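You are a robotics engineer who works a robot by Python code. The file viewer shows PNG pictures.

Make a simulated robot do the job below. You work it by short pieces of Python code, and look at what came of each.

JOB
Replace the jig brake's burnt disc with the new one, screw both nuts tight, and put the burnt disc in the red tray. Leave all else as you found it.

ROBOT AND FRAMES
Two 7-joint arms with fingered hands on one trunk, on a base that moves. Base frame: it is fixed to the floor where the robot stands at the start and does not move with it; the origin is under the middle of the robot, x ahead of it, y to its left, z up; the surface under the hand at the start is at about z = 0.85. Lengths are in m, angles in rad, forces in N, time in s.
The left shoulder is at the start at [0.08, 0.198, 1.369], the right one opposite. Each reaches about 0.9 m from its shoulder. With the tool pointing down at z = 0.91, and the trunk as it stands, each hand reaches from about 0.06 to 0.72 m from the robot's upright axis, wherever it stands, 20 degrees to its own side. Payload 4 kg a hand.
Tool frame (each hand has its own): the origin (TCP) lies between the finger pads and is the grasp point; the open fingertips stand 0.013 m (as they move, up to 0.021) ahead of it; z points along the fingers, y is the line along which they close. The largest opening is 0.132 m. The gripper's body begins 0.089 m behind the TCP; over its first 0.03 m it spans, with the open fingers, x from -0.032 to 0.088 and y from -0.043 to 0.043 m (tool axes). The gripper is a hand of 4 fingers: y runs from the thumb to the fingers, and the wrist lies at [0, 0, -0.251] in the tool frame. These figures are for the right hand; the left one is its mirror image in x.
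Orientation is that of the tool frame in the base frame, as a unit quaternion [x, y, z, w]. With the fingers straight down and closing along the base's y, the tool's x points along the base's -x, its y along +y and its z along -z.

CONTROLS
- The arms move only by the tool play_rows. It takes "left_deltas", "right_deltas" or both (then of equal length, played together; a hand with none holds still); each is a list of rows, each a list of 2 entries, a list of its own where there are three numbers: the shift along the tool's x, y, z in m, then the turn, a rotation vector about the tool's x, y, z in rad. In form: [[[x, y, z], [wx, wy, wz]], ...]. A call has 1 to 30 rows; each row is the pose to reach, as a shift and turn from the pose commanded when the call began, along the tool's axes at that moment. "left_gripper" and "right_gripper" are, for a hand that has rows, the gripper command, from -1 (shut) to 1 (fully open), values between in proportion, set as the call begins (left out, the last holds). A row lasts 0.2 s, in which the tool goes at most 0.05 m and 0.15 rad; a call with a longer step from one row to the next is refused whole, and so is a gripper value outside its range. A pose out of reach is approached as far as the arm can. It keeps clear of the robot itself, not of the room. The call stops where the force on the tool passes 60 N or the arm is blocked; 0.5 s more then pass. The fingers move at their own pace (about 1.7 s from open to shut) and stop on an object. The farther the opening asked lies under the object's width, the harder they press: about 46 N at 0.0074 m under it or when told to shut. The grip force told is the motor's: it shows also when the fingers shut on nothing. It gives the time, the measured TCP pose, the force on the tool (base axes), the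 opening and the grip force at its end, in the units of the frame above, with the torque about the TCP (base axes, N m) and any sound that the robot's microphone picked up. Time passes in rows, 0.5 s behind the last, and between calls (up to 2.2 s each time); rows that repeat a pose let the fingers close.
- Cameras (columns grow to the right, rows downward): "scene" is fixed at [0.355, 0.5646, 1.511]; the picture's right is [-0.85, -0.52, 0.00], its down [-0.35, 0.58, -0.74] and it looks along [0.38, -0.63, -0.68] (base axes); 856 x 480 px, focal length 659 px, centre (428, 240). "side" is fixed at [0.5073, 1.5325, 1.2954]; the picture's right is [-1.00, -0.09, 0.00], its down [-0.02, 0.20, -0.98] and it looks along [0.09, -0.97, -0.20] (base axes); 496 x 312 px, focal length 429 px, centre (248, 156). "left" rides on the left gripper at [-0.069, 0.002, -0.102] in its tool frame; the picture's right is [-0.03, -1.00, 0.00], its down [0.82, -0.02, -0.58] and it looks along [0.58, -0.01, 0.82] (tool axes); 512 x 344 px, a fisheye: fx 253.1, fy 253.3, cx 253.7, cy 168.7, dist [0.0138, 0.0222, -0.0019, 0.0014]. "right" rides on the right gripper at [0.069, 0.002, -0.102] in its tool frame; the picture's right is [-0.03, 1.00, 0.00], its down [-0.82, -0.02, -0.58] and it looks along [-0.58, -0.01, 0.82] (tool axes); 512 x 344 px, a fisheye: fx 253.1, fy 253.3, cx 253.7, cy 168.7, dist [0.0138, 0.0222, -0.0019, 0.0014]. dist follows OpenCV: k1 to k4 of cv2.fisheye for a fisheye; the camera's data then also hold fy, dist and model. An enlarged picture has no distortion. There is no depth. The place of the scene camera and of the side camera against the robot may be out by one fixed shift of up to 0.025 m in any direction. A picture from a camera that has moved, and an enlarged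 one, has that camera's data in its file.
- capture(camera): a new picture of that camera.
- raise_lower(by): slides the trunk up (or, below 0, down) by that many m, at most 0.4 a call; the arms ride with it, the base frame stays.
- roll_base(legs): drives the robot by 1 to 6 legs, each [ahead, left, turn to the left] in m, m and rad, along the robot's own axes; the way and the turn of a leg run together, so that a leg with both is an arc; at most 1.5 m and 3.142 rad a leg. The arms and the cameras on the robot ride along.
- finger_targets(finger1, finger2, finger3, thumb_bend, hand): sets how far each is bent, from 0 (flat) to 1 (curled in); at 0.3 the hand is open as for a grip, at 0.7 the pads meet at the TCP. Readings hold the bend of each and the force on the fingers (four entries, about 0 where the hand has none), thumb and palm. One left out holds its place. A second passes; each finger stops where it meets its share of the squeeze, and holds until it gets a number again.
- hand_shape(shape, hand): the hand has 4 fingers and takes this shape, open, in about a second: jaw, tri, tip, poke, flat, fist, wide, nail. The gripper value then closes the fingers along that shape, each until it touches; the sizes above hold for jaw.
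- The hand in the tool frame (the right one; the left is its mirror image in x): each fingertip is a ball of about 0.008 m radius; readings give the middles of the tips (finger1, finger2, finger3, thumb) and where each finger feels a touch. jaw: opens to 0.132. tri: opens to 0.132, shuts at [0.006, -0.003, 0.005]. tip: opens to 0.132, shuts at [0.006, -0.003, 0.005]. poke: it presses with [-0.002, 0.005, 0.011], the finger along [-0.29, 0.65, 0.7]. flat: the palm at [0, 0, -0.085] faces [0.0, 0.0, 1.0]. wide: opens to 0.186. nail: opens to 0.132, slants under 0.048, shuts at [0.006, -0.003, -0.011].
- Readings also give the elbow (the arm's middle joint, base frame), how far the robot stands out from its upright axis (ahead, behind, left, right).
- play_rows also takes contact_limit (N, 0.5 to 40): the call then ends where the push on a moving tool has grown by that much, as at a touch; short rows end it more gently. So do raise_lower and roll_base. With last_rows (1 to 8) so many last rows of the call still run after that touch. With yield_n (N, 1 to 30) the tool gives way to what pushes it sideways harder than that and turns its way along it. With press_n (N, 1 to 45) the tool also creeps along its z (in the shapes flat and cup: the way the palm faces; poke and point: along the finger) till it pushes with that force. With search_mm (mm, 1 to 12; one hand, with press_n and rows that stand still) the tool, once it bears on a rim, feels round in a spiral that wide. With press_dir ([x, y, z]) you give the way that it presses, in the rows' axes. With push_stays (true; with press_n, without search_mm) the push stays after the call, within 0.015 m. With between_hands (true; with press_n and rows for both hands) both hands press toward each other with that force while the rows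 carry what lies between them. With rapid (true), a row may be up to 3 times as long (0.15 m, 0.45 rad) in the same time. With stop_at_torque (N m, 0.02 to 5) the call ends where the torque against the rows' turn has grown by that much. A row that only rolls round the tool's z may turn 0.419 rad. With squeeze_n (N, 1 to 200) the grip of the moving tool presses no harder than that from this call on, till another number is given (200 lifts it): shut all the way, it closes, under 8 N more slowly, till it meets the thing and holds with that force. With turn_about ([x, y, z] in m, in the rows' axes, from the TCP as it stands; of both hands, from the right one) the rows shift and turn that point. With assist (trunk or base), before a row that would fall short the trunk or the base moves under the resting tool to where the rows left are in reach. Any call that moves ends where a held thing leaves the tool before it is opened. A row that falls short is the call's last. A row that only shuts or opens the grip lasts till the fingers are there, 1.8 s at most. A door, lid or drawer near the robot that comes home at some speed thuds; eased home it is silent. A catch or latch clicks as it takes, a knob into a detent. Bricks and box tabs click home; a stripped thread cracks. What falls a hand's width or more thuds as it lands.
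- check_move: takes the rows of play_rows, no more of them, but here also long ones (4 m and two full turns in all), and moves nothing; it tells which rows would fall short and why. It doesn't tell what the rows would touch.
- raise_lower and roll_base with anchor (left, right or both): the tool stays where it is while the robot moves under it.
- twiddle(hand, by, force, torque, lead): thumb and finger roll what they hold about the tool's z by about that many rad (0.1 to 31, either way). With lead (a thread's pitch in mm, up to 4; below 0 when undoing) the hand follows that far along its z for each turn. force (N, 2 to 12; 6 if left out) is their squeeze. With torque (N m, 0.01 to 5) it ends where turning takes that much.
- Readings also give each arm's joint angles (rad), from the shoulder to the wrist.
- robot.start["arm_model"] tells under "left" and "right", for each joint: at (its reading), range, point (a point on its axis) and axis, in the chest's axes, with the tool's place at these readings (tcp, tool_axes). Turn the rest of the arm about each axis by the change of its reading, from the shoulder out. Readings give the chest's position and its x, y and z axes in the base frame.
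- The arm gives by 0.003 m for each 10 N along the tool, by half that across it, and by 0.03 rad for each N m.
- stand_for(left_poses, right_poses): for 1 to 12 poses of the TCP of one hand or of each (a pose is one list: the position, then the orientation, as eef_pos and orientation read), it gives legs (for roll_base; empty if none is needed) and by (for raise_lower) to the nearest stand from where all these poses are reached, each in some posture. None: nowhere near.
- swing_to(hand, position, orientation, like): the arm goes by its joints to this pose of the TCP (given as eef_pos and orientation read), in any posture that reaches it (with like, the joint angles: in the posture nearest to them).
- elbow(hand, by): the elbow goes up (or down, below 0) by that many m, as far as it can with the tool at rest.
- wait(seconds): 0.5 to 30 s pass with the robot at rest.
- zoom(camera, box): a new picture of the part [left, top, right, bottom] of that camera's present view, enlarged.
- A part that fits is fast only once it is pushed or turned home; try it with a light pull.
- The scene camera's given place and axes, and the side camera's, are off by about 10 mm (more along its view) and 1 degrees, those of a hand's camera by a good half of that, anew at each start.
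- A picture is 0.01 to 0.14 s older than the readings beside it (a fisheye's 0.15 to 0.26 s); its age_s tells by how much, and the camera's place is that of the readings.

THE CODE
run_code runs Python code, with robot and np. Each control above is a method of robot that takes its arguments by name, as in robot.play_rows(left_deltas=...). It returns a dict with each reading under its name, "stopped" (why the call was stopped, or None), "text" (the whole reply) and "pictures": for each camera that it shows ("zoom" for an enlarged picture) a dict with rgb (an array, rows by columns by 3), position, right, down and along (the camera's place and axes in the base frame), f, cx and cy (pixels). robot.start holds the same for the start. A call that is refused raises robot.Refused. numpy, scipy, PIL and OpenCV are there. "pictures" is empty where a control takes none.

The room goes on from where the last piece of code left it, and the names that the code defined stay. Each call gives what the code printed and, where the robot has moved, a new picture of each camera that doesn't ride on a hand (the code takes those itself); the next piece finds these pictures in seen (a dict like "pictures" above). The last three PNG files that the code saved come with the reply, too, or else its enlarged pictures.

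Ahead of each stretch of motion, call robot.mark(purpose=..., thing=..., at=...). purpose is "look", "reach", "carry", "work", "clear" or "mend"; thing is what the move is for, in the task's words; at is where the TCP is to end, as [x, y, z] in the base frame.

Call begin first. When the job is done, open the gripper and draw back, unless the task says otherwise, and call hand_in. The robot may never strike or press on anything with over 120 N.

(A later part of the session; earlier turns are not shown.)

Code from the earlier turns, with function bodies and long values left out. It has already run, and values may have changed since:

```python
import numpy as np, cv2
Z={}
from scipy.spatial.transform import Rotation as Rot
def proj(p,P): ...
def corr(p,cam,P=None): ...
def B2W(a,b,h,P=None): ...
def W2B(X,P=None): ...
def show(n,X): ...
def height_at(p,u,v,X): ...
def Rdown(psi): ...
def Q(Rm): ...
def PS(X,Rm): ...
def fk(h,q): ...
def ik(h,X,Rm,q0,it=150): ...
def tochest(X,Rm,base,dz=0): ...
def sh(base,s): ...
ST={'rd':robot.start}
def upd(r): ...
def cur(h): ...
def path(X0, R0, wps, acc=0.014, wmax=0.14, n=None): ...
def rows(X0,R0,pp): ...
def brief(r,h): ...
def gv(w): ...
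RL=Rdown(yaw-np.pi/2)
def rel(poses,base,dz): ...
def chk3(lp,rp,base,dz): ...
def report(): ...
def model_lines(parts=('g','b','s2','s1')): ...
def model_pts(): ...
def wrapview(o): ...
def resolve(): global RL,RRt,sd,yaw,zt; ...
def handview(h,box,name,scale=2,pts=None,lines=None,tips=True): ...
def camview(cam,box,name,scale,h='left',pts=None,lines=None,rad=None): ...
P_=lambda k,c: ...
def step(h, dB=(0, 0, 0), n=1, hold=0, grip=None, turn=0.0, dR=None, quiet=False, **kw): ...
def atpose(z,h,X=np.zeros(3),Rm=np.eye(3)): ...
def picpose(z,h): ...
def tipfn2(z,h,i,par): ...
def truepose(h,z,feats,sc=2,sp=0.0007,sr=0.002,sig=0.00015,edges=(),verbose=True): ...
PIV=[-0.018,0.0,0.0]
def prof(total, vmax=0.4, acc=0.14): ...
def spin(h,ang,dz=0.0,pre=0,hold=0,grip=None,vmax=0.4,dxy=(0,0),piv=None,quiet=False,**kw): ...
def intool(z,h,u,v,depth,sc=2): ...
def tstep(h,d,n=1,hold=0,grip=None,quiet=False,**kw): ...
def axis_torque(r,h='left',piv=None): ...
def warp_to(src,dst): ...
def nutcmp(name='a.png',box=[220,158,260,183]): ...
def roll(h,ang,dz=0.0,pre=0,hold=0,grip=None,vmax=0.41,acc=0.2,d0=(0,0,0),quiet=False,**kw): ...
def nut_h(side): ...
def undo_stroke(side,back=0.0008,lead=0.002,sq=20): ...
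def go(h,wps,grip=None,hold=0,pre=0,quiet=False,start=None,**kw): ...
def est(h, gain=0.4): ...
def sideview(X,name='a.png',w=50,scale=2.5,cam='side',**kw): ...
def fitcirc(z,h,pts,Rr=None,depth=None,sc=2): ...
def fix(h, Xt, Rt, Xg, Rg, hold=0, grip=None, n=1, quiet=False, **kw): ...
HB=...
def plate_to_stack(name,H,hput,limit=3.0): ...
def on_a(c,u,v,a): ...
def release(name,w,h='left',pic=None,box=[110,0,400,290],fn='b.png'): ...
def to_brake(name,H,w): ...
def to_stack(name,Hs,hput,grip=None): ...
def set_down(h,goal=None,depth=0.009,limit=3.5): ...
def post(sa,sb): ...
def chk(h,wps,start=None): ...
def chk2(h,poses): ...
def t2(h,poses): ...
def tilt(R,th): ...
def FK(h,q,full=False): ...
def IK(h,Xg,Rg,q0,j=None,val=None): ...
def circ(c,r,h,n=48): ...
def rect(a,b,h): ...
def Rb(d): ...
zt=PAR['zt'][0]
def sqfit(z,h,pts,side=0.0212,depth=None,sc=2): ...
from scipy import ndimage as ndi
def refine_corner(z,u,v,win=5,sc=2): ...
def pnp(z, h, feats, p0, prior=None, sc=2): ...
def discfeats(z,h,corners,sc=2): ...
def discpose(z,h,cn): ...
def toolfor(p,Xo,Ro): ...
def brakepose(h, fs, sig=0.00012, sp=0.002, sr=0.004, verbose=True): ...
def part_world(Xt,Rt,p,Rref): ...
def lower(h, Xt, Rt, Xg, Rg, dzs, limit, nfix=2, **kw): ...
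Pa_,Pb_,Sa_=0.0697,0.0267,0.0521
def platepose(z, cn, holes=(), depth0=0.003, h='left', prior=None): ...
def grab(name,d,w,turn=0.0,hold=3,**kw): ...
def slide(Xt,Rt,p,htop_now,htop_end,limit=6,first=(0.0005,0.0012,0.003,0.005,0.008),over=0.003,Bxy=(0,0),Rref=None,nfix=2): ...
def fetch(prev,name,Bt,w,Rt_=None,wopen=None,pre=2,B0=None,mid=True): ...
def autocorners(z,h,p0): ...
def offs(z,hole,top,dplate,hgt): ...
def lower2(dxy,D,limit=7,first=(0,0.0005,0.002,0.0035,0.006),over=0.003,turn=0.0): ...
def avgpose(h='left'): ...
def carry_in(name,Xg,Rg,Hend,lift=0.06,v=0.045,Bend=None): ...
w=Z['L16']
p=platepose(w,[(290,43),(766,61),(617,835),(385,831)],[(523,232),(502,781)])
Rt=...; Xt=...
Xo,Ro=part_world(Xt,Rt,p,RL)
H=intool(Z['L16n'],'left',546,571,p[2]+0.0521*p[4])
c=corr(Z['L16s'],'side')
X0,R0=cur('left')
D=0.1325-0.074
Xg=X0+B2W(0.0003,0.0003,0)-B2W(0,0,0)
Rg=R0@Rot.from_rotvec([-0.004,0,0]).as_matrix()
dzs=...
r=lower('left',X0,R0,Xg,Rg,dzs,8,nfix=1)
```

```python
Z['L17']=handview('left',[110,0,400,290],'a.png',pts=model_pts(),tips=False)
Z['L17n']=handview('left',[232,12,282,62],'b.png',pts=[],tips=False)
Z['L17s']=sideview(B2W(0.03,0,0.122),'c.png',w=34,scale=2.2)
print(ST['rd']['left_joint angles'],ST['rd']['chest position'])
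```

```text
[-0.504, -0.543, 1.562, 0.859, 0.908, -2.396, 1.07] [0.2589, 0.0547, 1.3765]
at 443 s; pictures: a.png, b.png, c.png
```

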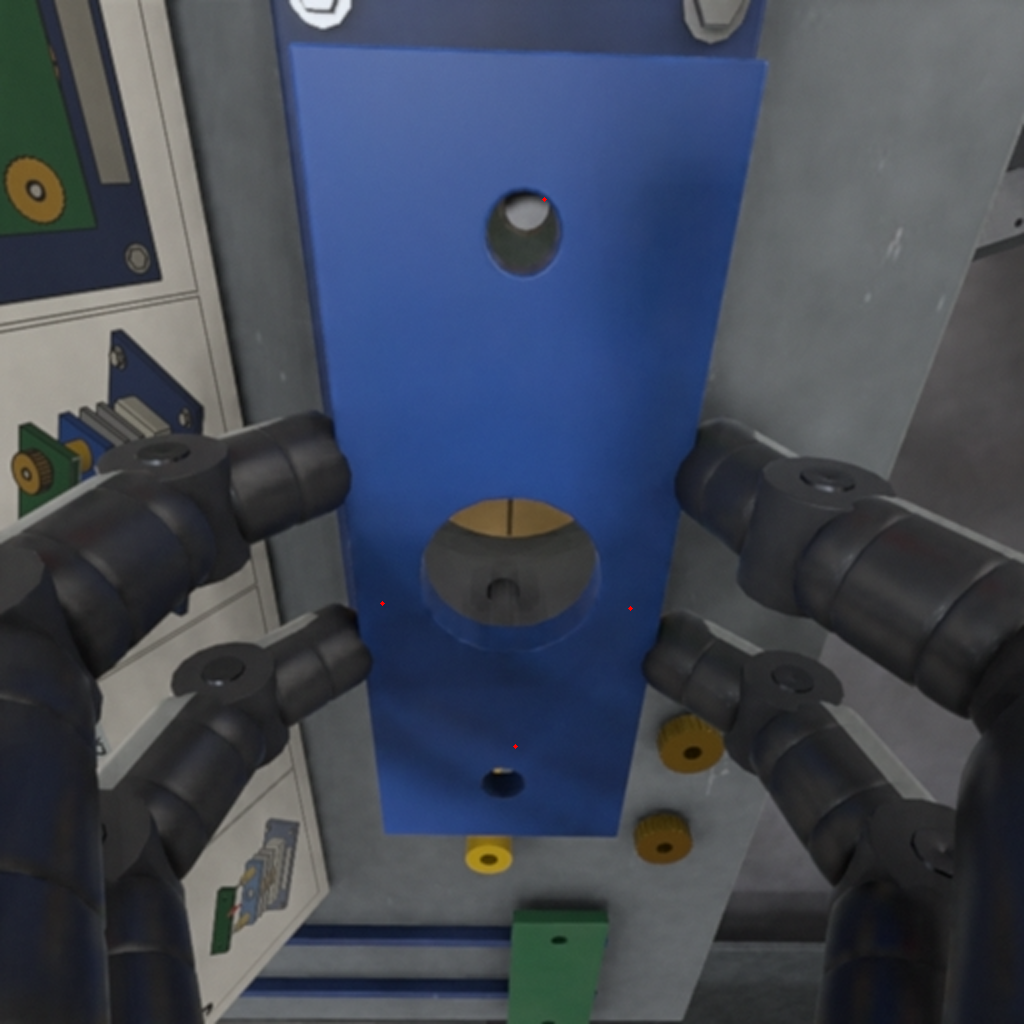

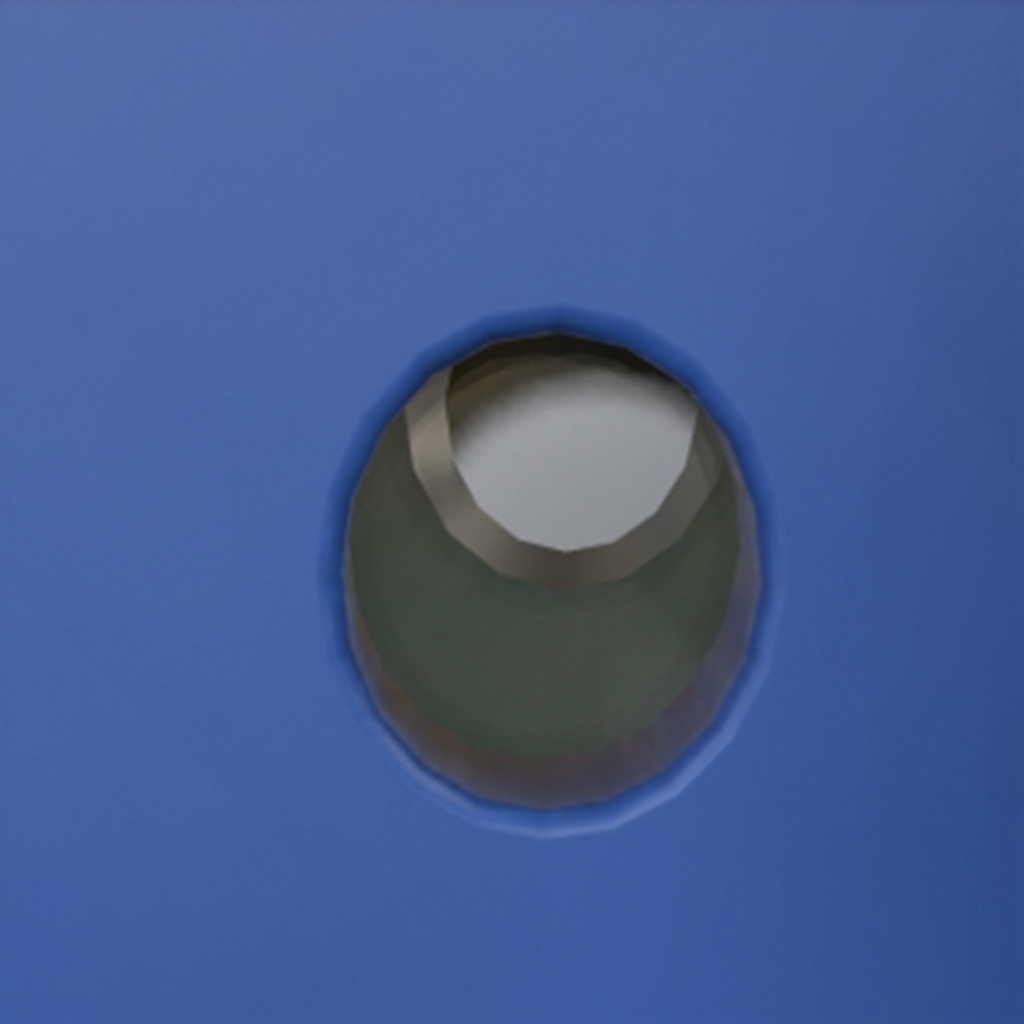

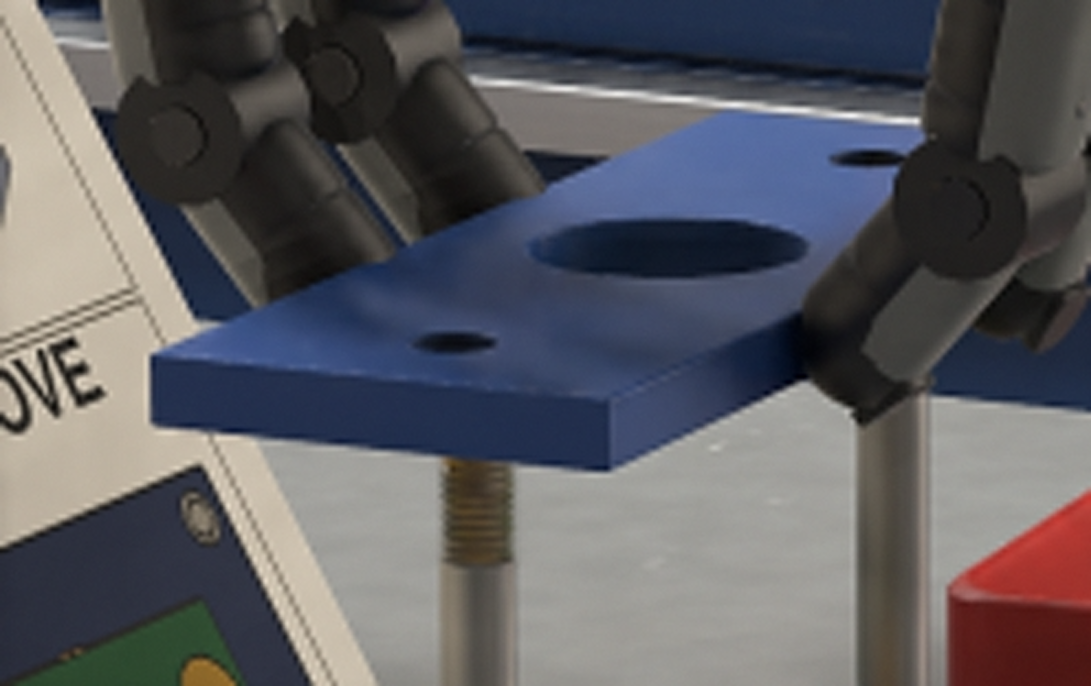

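```python
X0,R0=cur('left'); D=0.1279-0.074
Xg=X0+B2W(-0.0024,-0.0013,0)-B2W(0,0,0)
dzs=[-0.0008,-0.0008,0.0005,0.002,0.005,0.010,0.014,0.017,0.020]+list(np.linspace(0.020,D-0.004,8)[1:])+list(np.arange(D-0.002,D+0.0041,0.0015))
r=lower('left',X0,R0,Xg,R0,dzs,8,nfix=2)
Z['L18n']=handview('left',[232,12,282,62],'a.png',pts=[],tips=False)
Z['L18f']=handview('left',[225,200,275,250],'b.png',pts=[],tips=False)
z2=sideview(B2W(0,0,0.095),'c.png',w=56,scale=2.2,lines=model_lines(('b',))[:1])
```

```text
left t 445.7 stop stopped in row 10 (left hand): the force on the tool changed by as much as was asked; the commanded pose now lies on the row's line, as far along as the tool got B [-0.0015 -0.0002  0.1137] psi-yaw -1.5686 tilt [0. 0.] F [2.5, -0.5, -2.1] T [-0.02, -0.04, 0.03] w 0.0492 g 14.2 ff [13.9, 12.7, 12.0, 0.0, 12.4, 0.1]
   | left_touch: [[-0.0184, 0.0268, 0.0046], [0.0186, 0.0272, 0.0049], [0.0174, -0.0273, 0.0037], [-0.0189, -0.0265, 0.005]]
   | left joints allow a turn about the tool's z of: [4.363, -1.92]
   | stops so far: 1
   | stopped in row 10 (left hand): the force on the tool changed by as much as was asked; the commanded pose now lies on the row's line, as far along as the tool got
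at 446 s; pictures: scene, side, a.png, b.png, c.png
```

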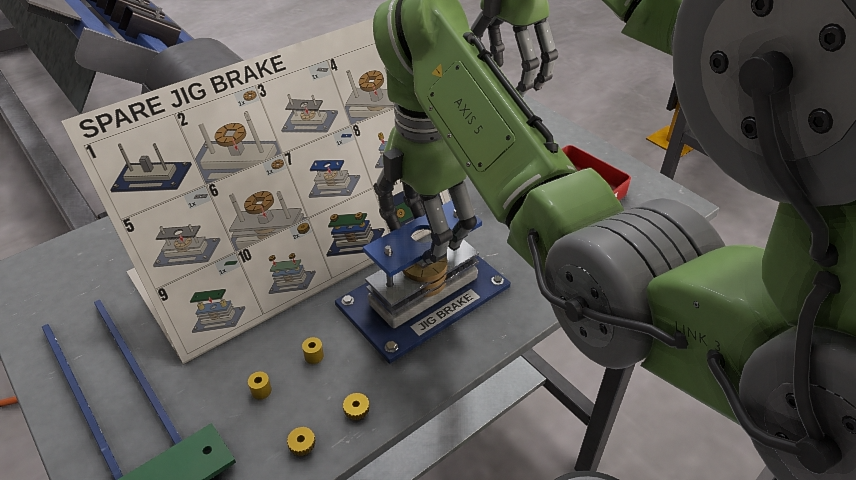

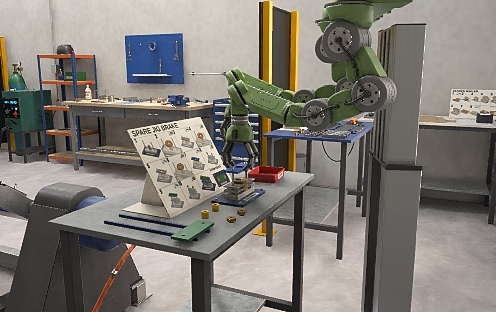

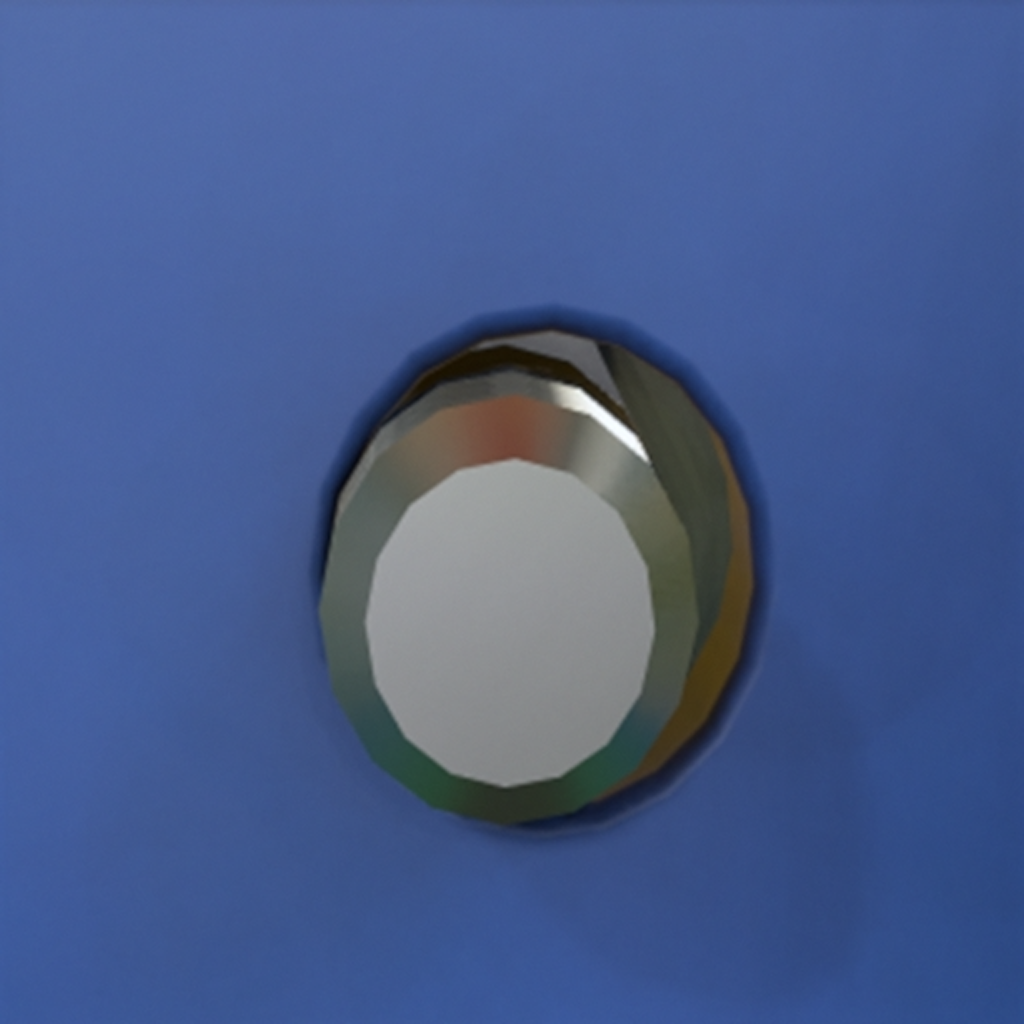

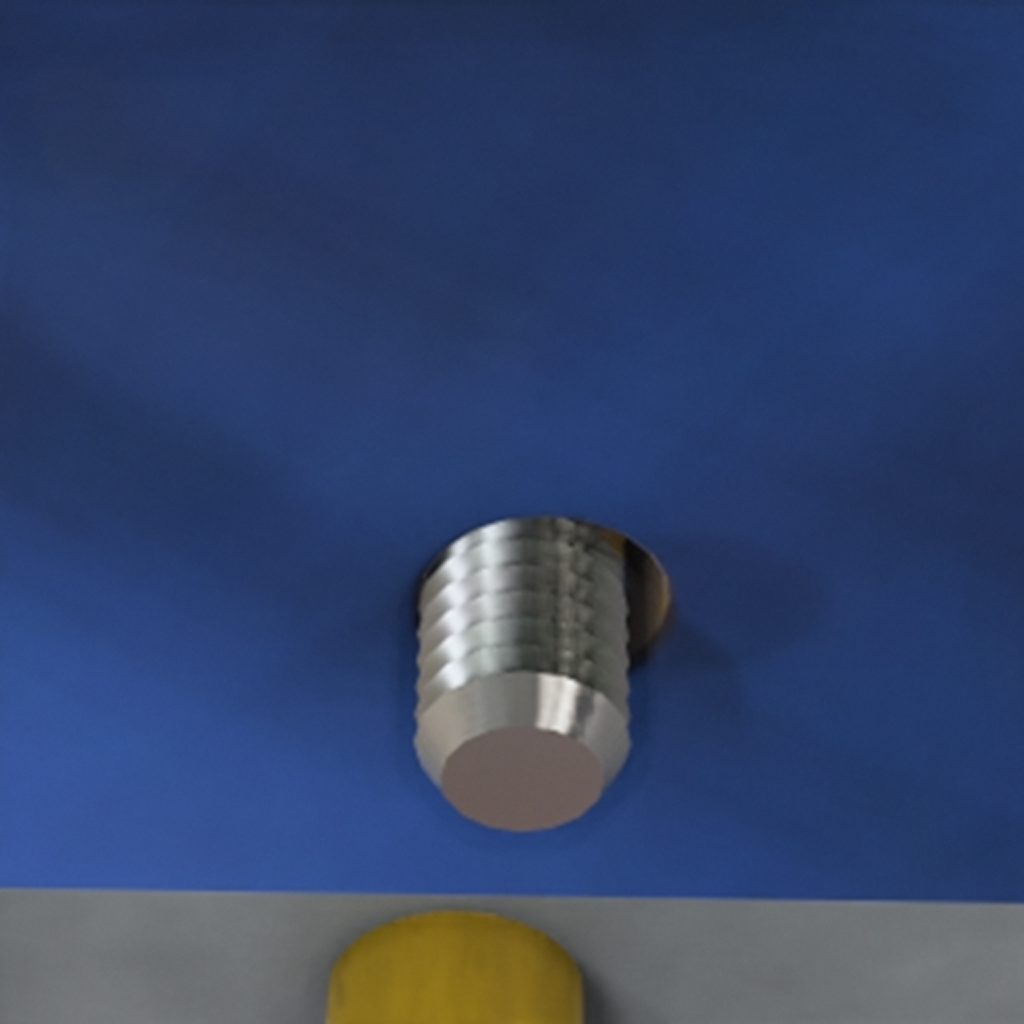

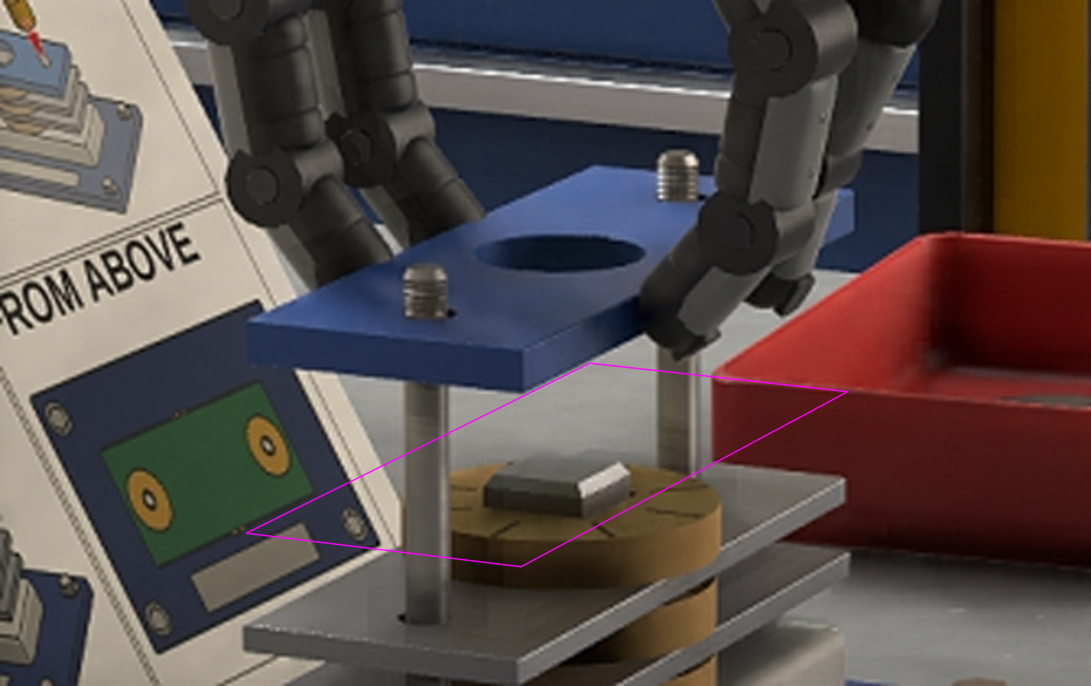

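```python
r=lower2((0.0,0.0012),0.1116-0.074,limit=8,first=(-0.0008,-0.0008,0.001,0.003,0.006),over=0.004)
Z['L19n']=handview('left',[232,12,282,62],'a.png',pts=[],tips=False)
Z['L19f']=handview('left',[225,200,275,250],'b.png',pts=[],tips=False)
z2=sideview(B2W(0,0,0.095),'c.png',w=56,scale=2.2,lines=model_lines(('b',))[:1])
```

```text
left t 449.1 stop None B [-0.      0.0005  0.0762] psi-yaw -1.5686 tilt [0.0016 0.0012] F [1.2, 0.9, 2.2] T [-0.03, 0.0, -0.02] w 0.0494 g 15.0 ff [13.3, 12.3, 12.7, 0.1, 13.4, 0.0]
   | left_touch: [[-0.0179, 0.0271, 0.0048], [0.0175, 0.0266, 0.0046], [0.0181, -0.0274, 0.0047], [-0.019, -0.0265, 0.0049]]
   | left joints allow a turn about the tool's z of: [4.363, -2.094]
   | stops so far: 1
at 449 s; pictures: scene, side, a.png, b.png, c.png
```

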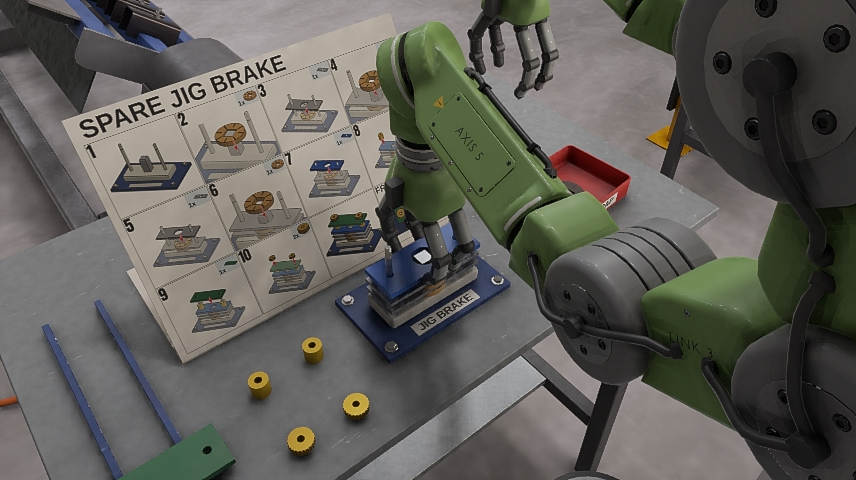

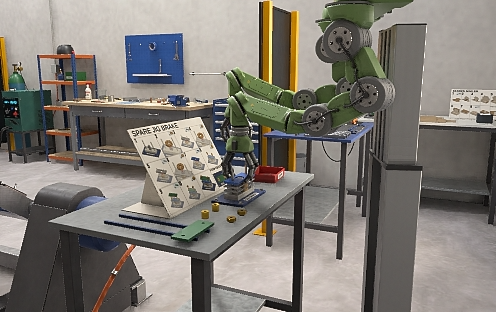

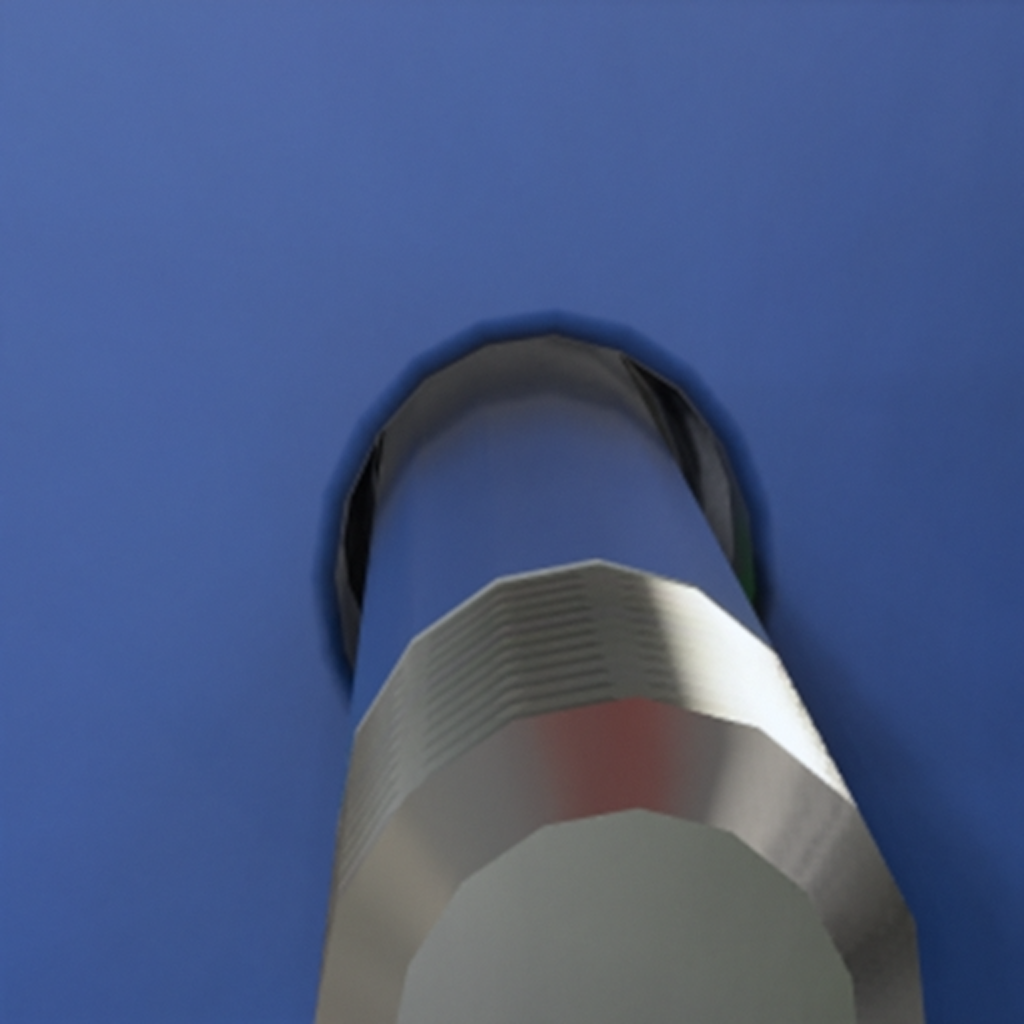

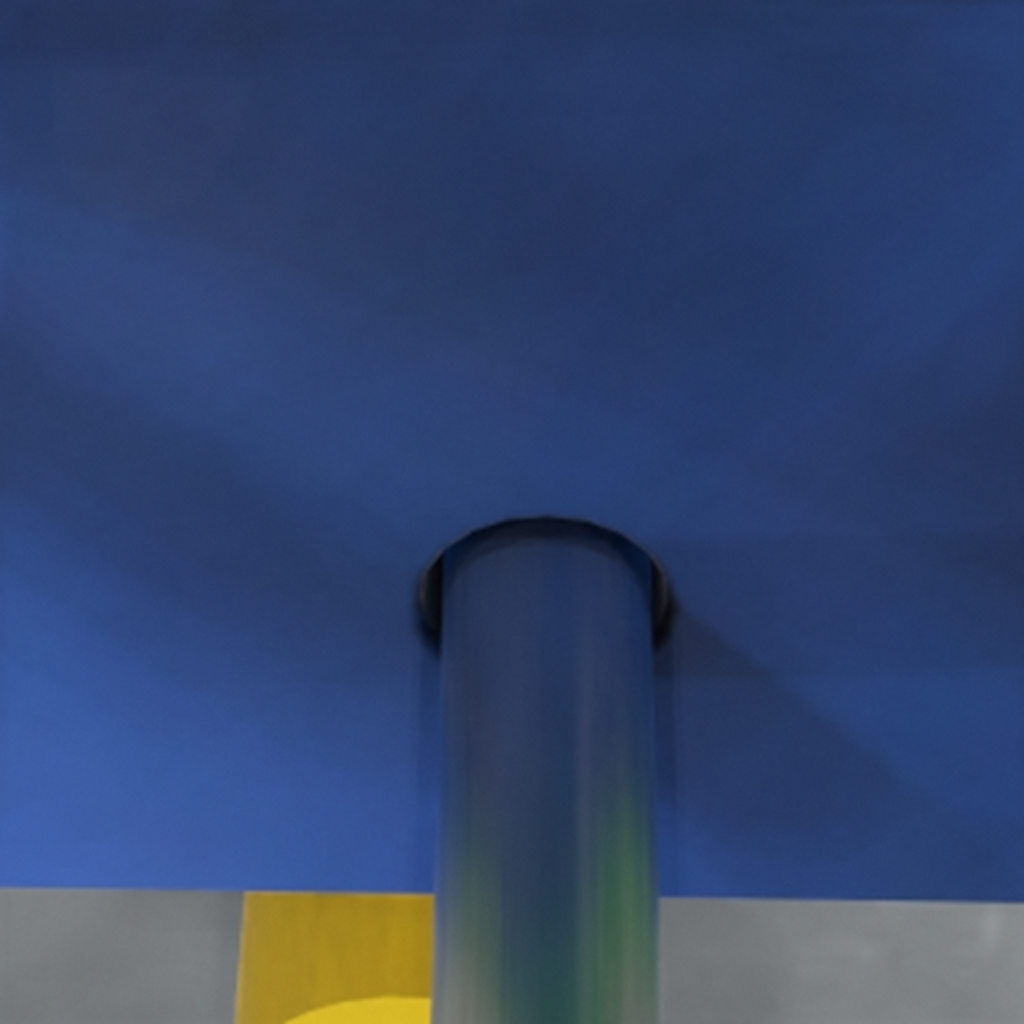

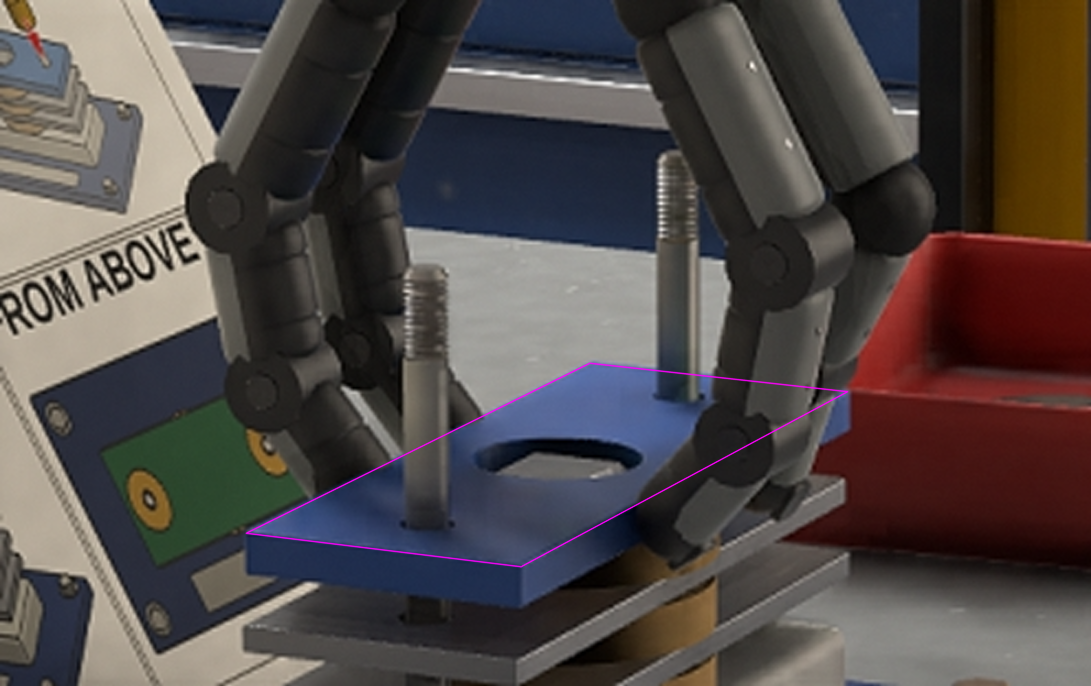

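```python
def clear_up(prev,w,hup=0.14,pre=2,dB=(0,0)):
    X0,R0=avgpose(); Bc=W2B(X0); Xe=B2W(Bc[0]+dB[0],Bc[1]+dB[1],hup)
    robot.mark(purpose='clear',thing=prev,at=list(map(float,Xe)))
    return go('left',[(Xe,RL,0.025,0)],grip=gv(w),pre=pre,start=(X0,R0),quiet=True)
def reach(name,Bt,w,htrav=0.15,**kw):
    X0,R0=avgpose(); Bc=W2B(X0)
    robot.mark(purpose='reach',thing=name,at=list(map(float,B2W(*Bt))))
    f=0.62; Bm=(Bc[0]+f*(Bt[0]-Bc[0]),Bc[1]+f*(Bt[1]-Bc[1]),htrav)
    return go('left',[(B2W(*Bm),RL,0.045,0.05),(B2W(Bt[0],Bt[1],Bt[2]+0.06),RL,0.04,0.025),(B2W(*Bt),RL,0.016,0)],hold=3,grip=None if w is None else gv(w),start=(X0,R0),**kw)
r=clear_up('blue plate',0.066,0.148); brief(r,'left')
r=reach('right spacer',(0.1806,0.0082,0.020),0.042)
Z['L20']=handview('left',[185,45,325,185],'a.png',pts=[])
print(PIV)
```

```text
left t 452.6 stop None B [-0.0016  0.      0.1428] psi-yaw -1.5686 tilt [0. 0.] F [-0.2, -0.1, 0.5] T [-0.03, -0.01, -0.01] w 0.0653 g 0.0 ff [0.0, 0.0, 0.0, 0.0, 0.0, 0.1]
   | left joints allow a turn about the tool's z of: [4.363, -1.92]
   | stops so far: 1
left t 455.7 stop None B [0.1807 0.0098 0.0227] psi-yaw -1.5786 tilt [-0.0039  0.0021] F [0.8, -0.6, 0.1] T [0.0, 0.02, -0.02] w 0.042 g 0.1 ff [0.0, 0.0, 0.0, 0.0, 0.0, 0.1]
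   | left joints allow a turn about the tool's z of: [3.665, -2.618]
   | stops so far: 1
[-0.018, 0.0, 0.0]
at 456 s; pictures: scene, side, a.png
```

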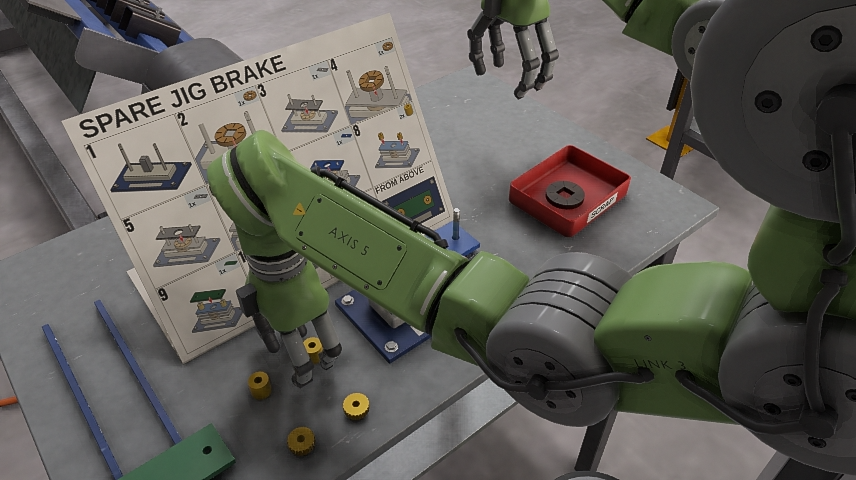

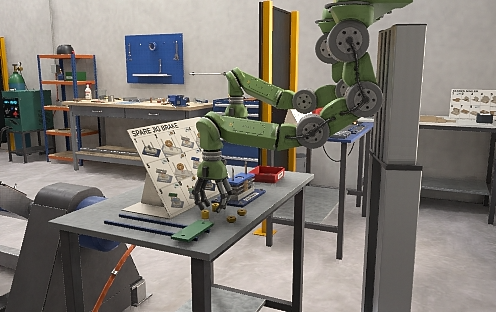

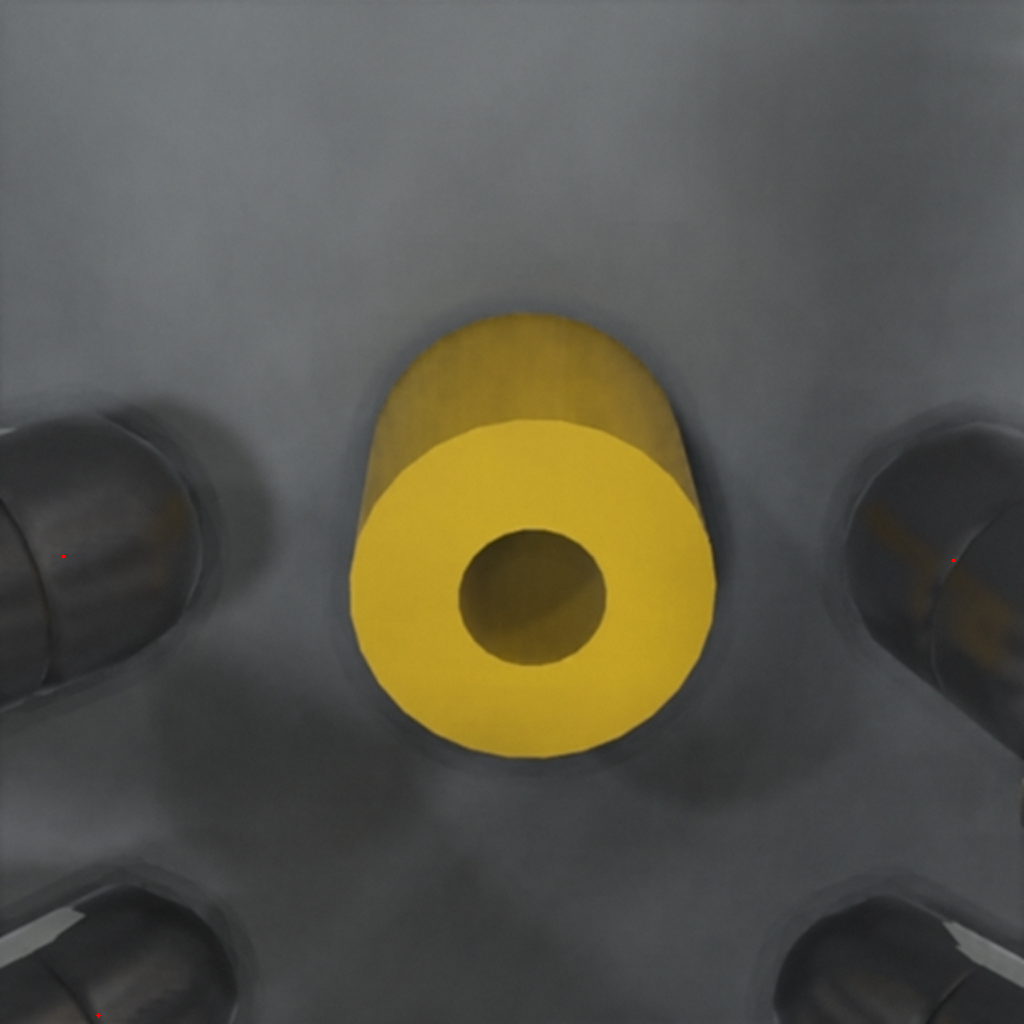

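```python
def yellow_edges(z,seed,tol=22):
    im=cv2.GaussianBlur(np.ascontiguousarray(z['rgb']).astype(np.uint8),(3,3),0).astype(float); u,v=int(seed[0]/2),int(seed[1]/2)
    ref=im[v-2:v+3,u-2:u+3].mean((0,1)); m=(np.abs(im[...,0]-ref[0])<tol)&(im[...,0]-im[...,2]>0.6*(ref[0]-ref[2]))
    lab,_=ndi.label(m); m=(lab==lab[v,u]); f=ndi.binary_fill_holes(m); hole=f&~m
    def edge(mm):
        cs,_=cv2.findContours(mm.astype(np.uint8),cv2.RETR_EXTERNAL,cv2.CHAIN_APPROX_NONE); c=max(cs,key=len)[:,0,:].astype(float)+0.5
        d=c-c.mean(0); return (c+0.5*d/np.linalg.norm(d,axis=1)[:,None])*2
    return edge(f),(edge(hole) if hole.sum()>50 else None)
def topfit(z,seed,R,tol=22,h='left',depth=None):
    o,i=yellow_edges(z,seed,tol); a,res=fitcirc(z,h,o[::6],Rr=R); b,res2=fitcirc(z,h,i[::3],depth=a[2] if depth is None else depth)
    print('outer',a,round(res*1000,2),'hole',b,round(res2*1000,2)); return a,b
a,b=topfit(Z['L20'],(533,700),0.0113)
for k in ('s1','s2','spL_put','spR_put'):
    try: print(k,end=' '); topfit(Z[k],(522,710),0.0113)
    except Exception as e: print(e)
```

```text
outer [-0.0171 -0.0005  0.0001] 0.13 hole [-0.017  -0.0005  0.0047] 0.1
s1 outer [-0.0726  0.005  -0.096 ] 0.0 hole [-0.0372  0.0013  0.0243] 0.0
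s2 outer [-0.0258  0.0007 -0.0134] 2.48 hole [-0.0233  0.0001  0.0045] 0.56
spL_put outer [-0.018   0.0001 -0.0034] 0.16 hole [-0.0179  0.      0.0047] 0.07
spR_put outer [-0.0199  0.0021 -0.0035] 0.12 hole [-0.0198  0.0021  0.0047] 0.08
at 456 s; pictures: none, as the robot has not moved
```

```python
def pinch(name,d,sq,hold=9,**kw):
    X0,R0=cur('left'); robot.mark(purpose='reach',thing=name,at=list(map(float,X0+R0@np.array(d))))
    rs=[[list(map(float,d)),[0,0,0]]]*(1+hold)
    r=upd(robot.play_rows(left_deltas=rs,left_gripper=-1,squeeze_n=sq,**kw)); brief(r,'left'); return r
r=pinch('right spacer',[0.0009,-0.0005,0.0034],7)
Z['L21']=handview('left',[185,45,325,185],'a.png',pts=[])
a,b=topfit(Z['L21'],(525,715),0.0113)
```

```text
left t 458.2 stop None B [0.1803 0.0087 0.0191] psi-yaw -1.5786 tilt [-0.0039  0.0021] F [0.7, 0.7, 0.9] T [-0.02, 0.01, 0.02] w 0.0127 g 2.5 ff [2.2, 0.1, 0.0, 0.0, 2.1, 0.0]
   | left_touch: [[-0.0203, 0.0117, 0.0049], -, -, [-0.0176, -0.0101, 0.0051]]
   | left joints allow a turn about the tool's z of: [3.491, -2.618]
   | stops so far: 1
outer [-0.0175  0.0018 -0.0039] 1.05 hole [-0.0173  0.0018  0.0047] 0.08
at 458 s; pictures: scene, side, a.png
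```

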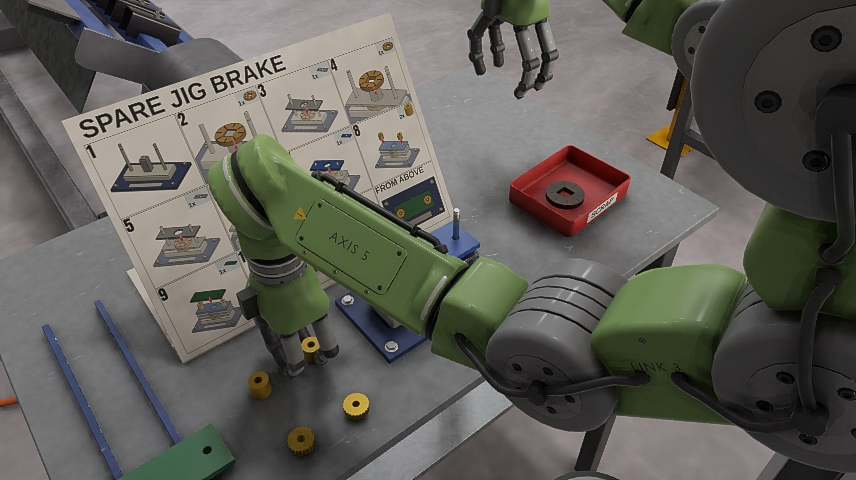

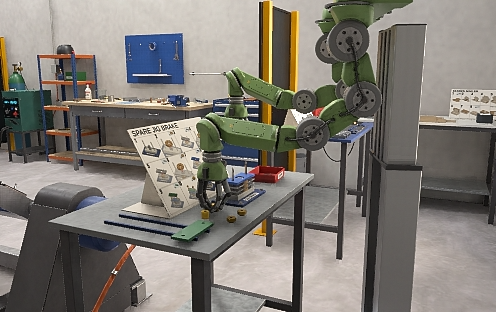

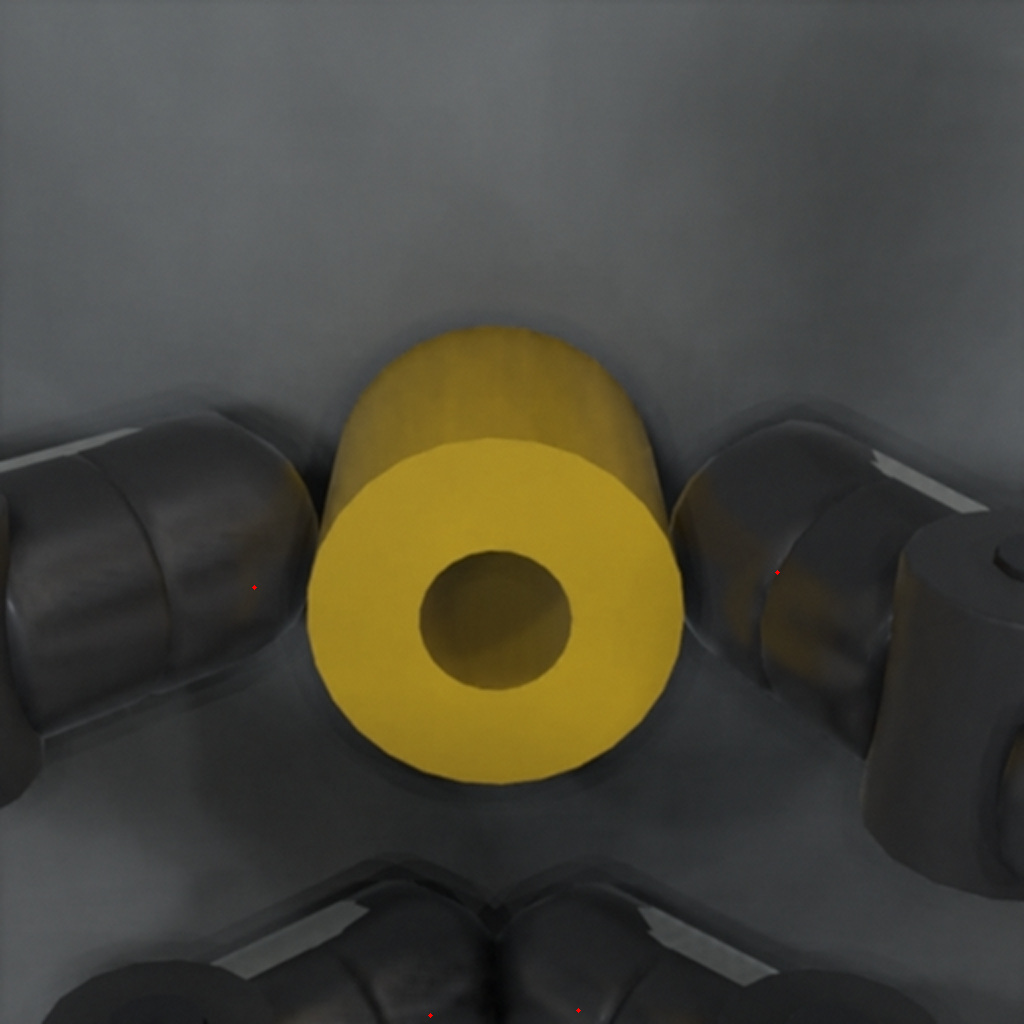

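```python
def carry_small(name,Xg,Rg,Hend,htrav=0.17,pre=2,lift=0.06):
    X0,R0=avgpose(); Xu=Xg.copy(); Xu[2]=zt+htrav; B0=W2B(X0); Bg=W2B(Xg)
    robot.mark(purpose='carry',thing=name,at=list(map(float,B2W(Bg[0],Bg[1],Hend))))
    Bm=B2W(max(0.135,min(0.2,B0[0]-0.05)),0.6*Bg[1]+0.4*B0[1],htrav)
    return go('left',[(X0+[0,0,lift],R0,0.016,0.03),(Bm,Rg,0.04,0.035),(Xu,Rg,0.03,0.014),(Xg,Rg,0.012,0)],hold=3,pre=pre,start=(X0,R0))
r=carry_small('right spacer',B2W(-Sa_+0.0175,-0.0015,0.144),RL,0.094)
Z['L22']=handview('left',[185,45,325,185],'a.png',pts=model_pts(),tips=False)
Z['L22w']=handview('left',[110,0,400,290],'b.png',pts=model_pts(),tips=False,lines=model_lines(('b',))[:1])
Z['L22s']=sideview(B2W(-Sa_,0,0.125),'c.png',w=30,scale=2.2)
a,b=topfit(Z['L22'],(505,720),0.0113)
```

```text
left t 462.8 stop None B [-0.0322 -0.0022  0.1441] psi-yaw -1.5686 tilt [ 0.0063 -0.0054] F [0.2, -0.3, 0.8] T [0.03, 0.0, -0.01] w 0.0098 g 7.3 ff [5.2, 0.0, 0.1, 0.0, 5.3, 0.0]
   | left_touch: [[-0.0189, 0.0112, 0.0049], -, -, [-0.0178, -0.01, 0.0049]]
   | left joints allow a turn about the tool's z of: [4.538, -1.745]
   | stops so far: 1
outer [-0.0231  0.0002 -0.0146] 7.82 hole [-0.0223  0.0013  0.0041] 0.1
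at 463 s; pictures: scene, side, a.png, b.png, c.png
```

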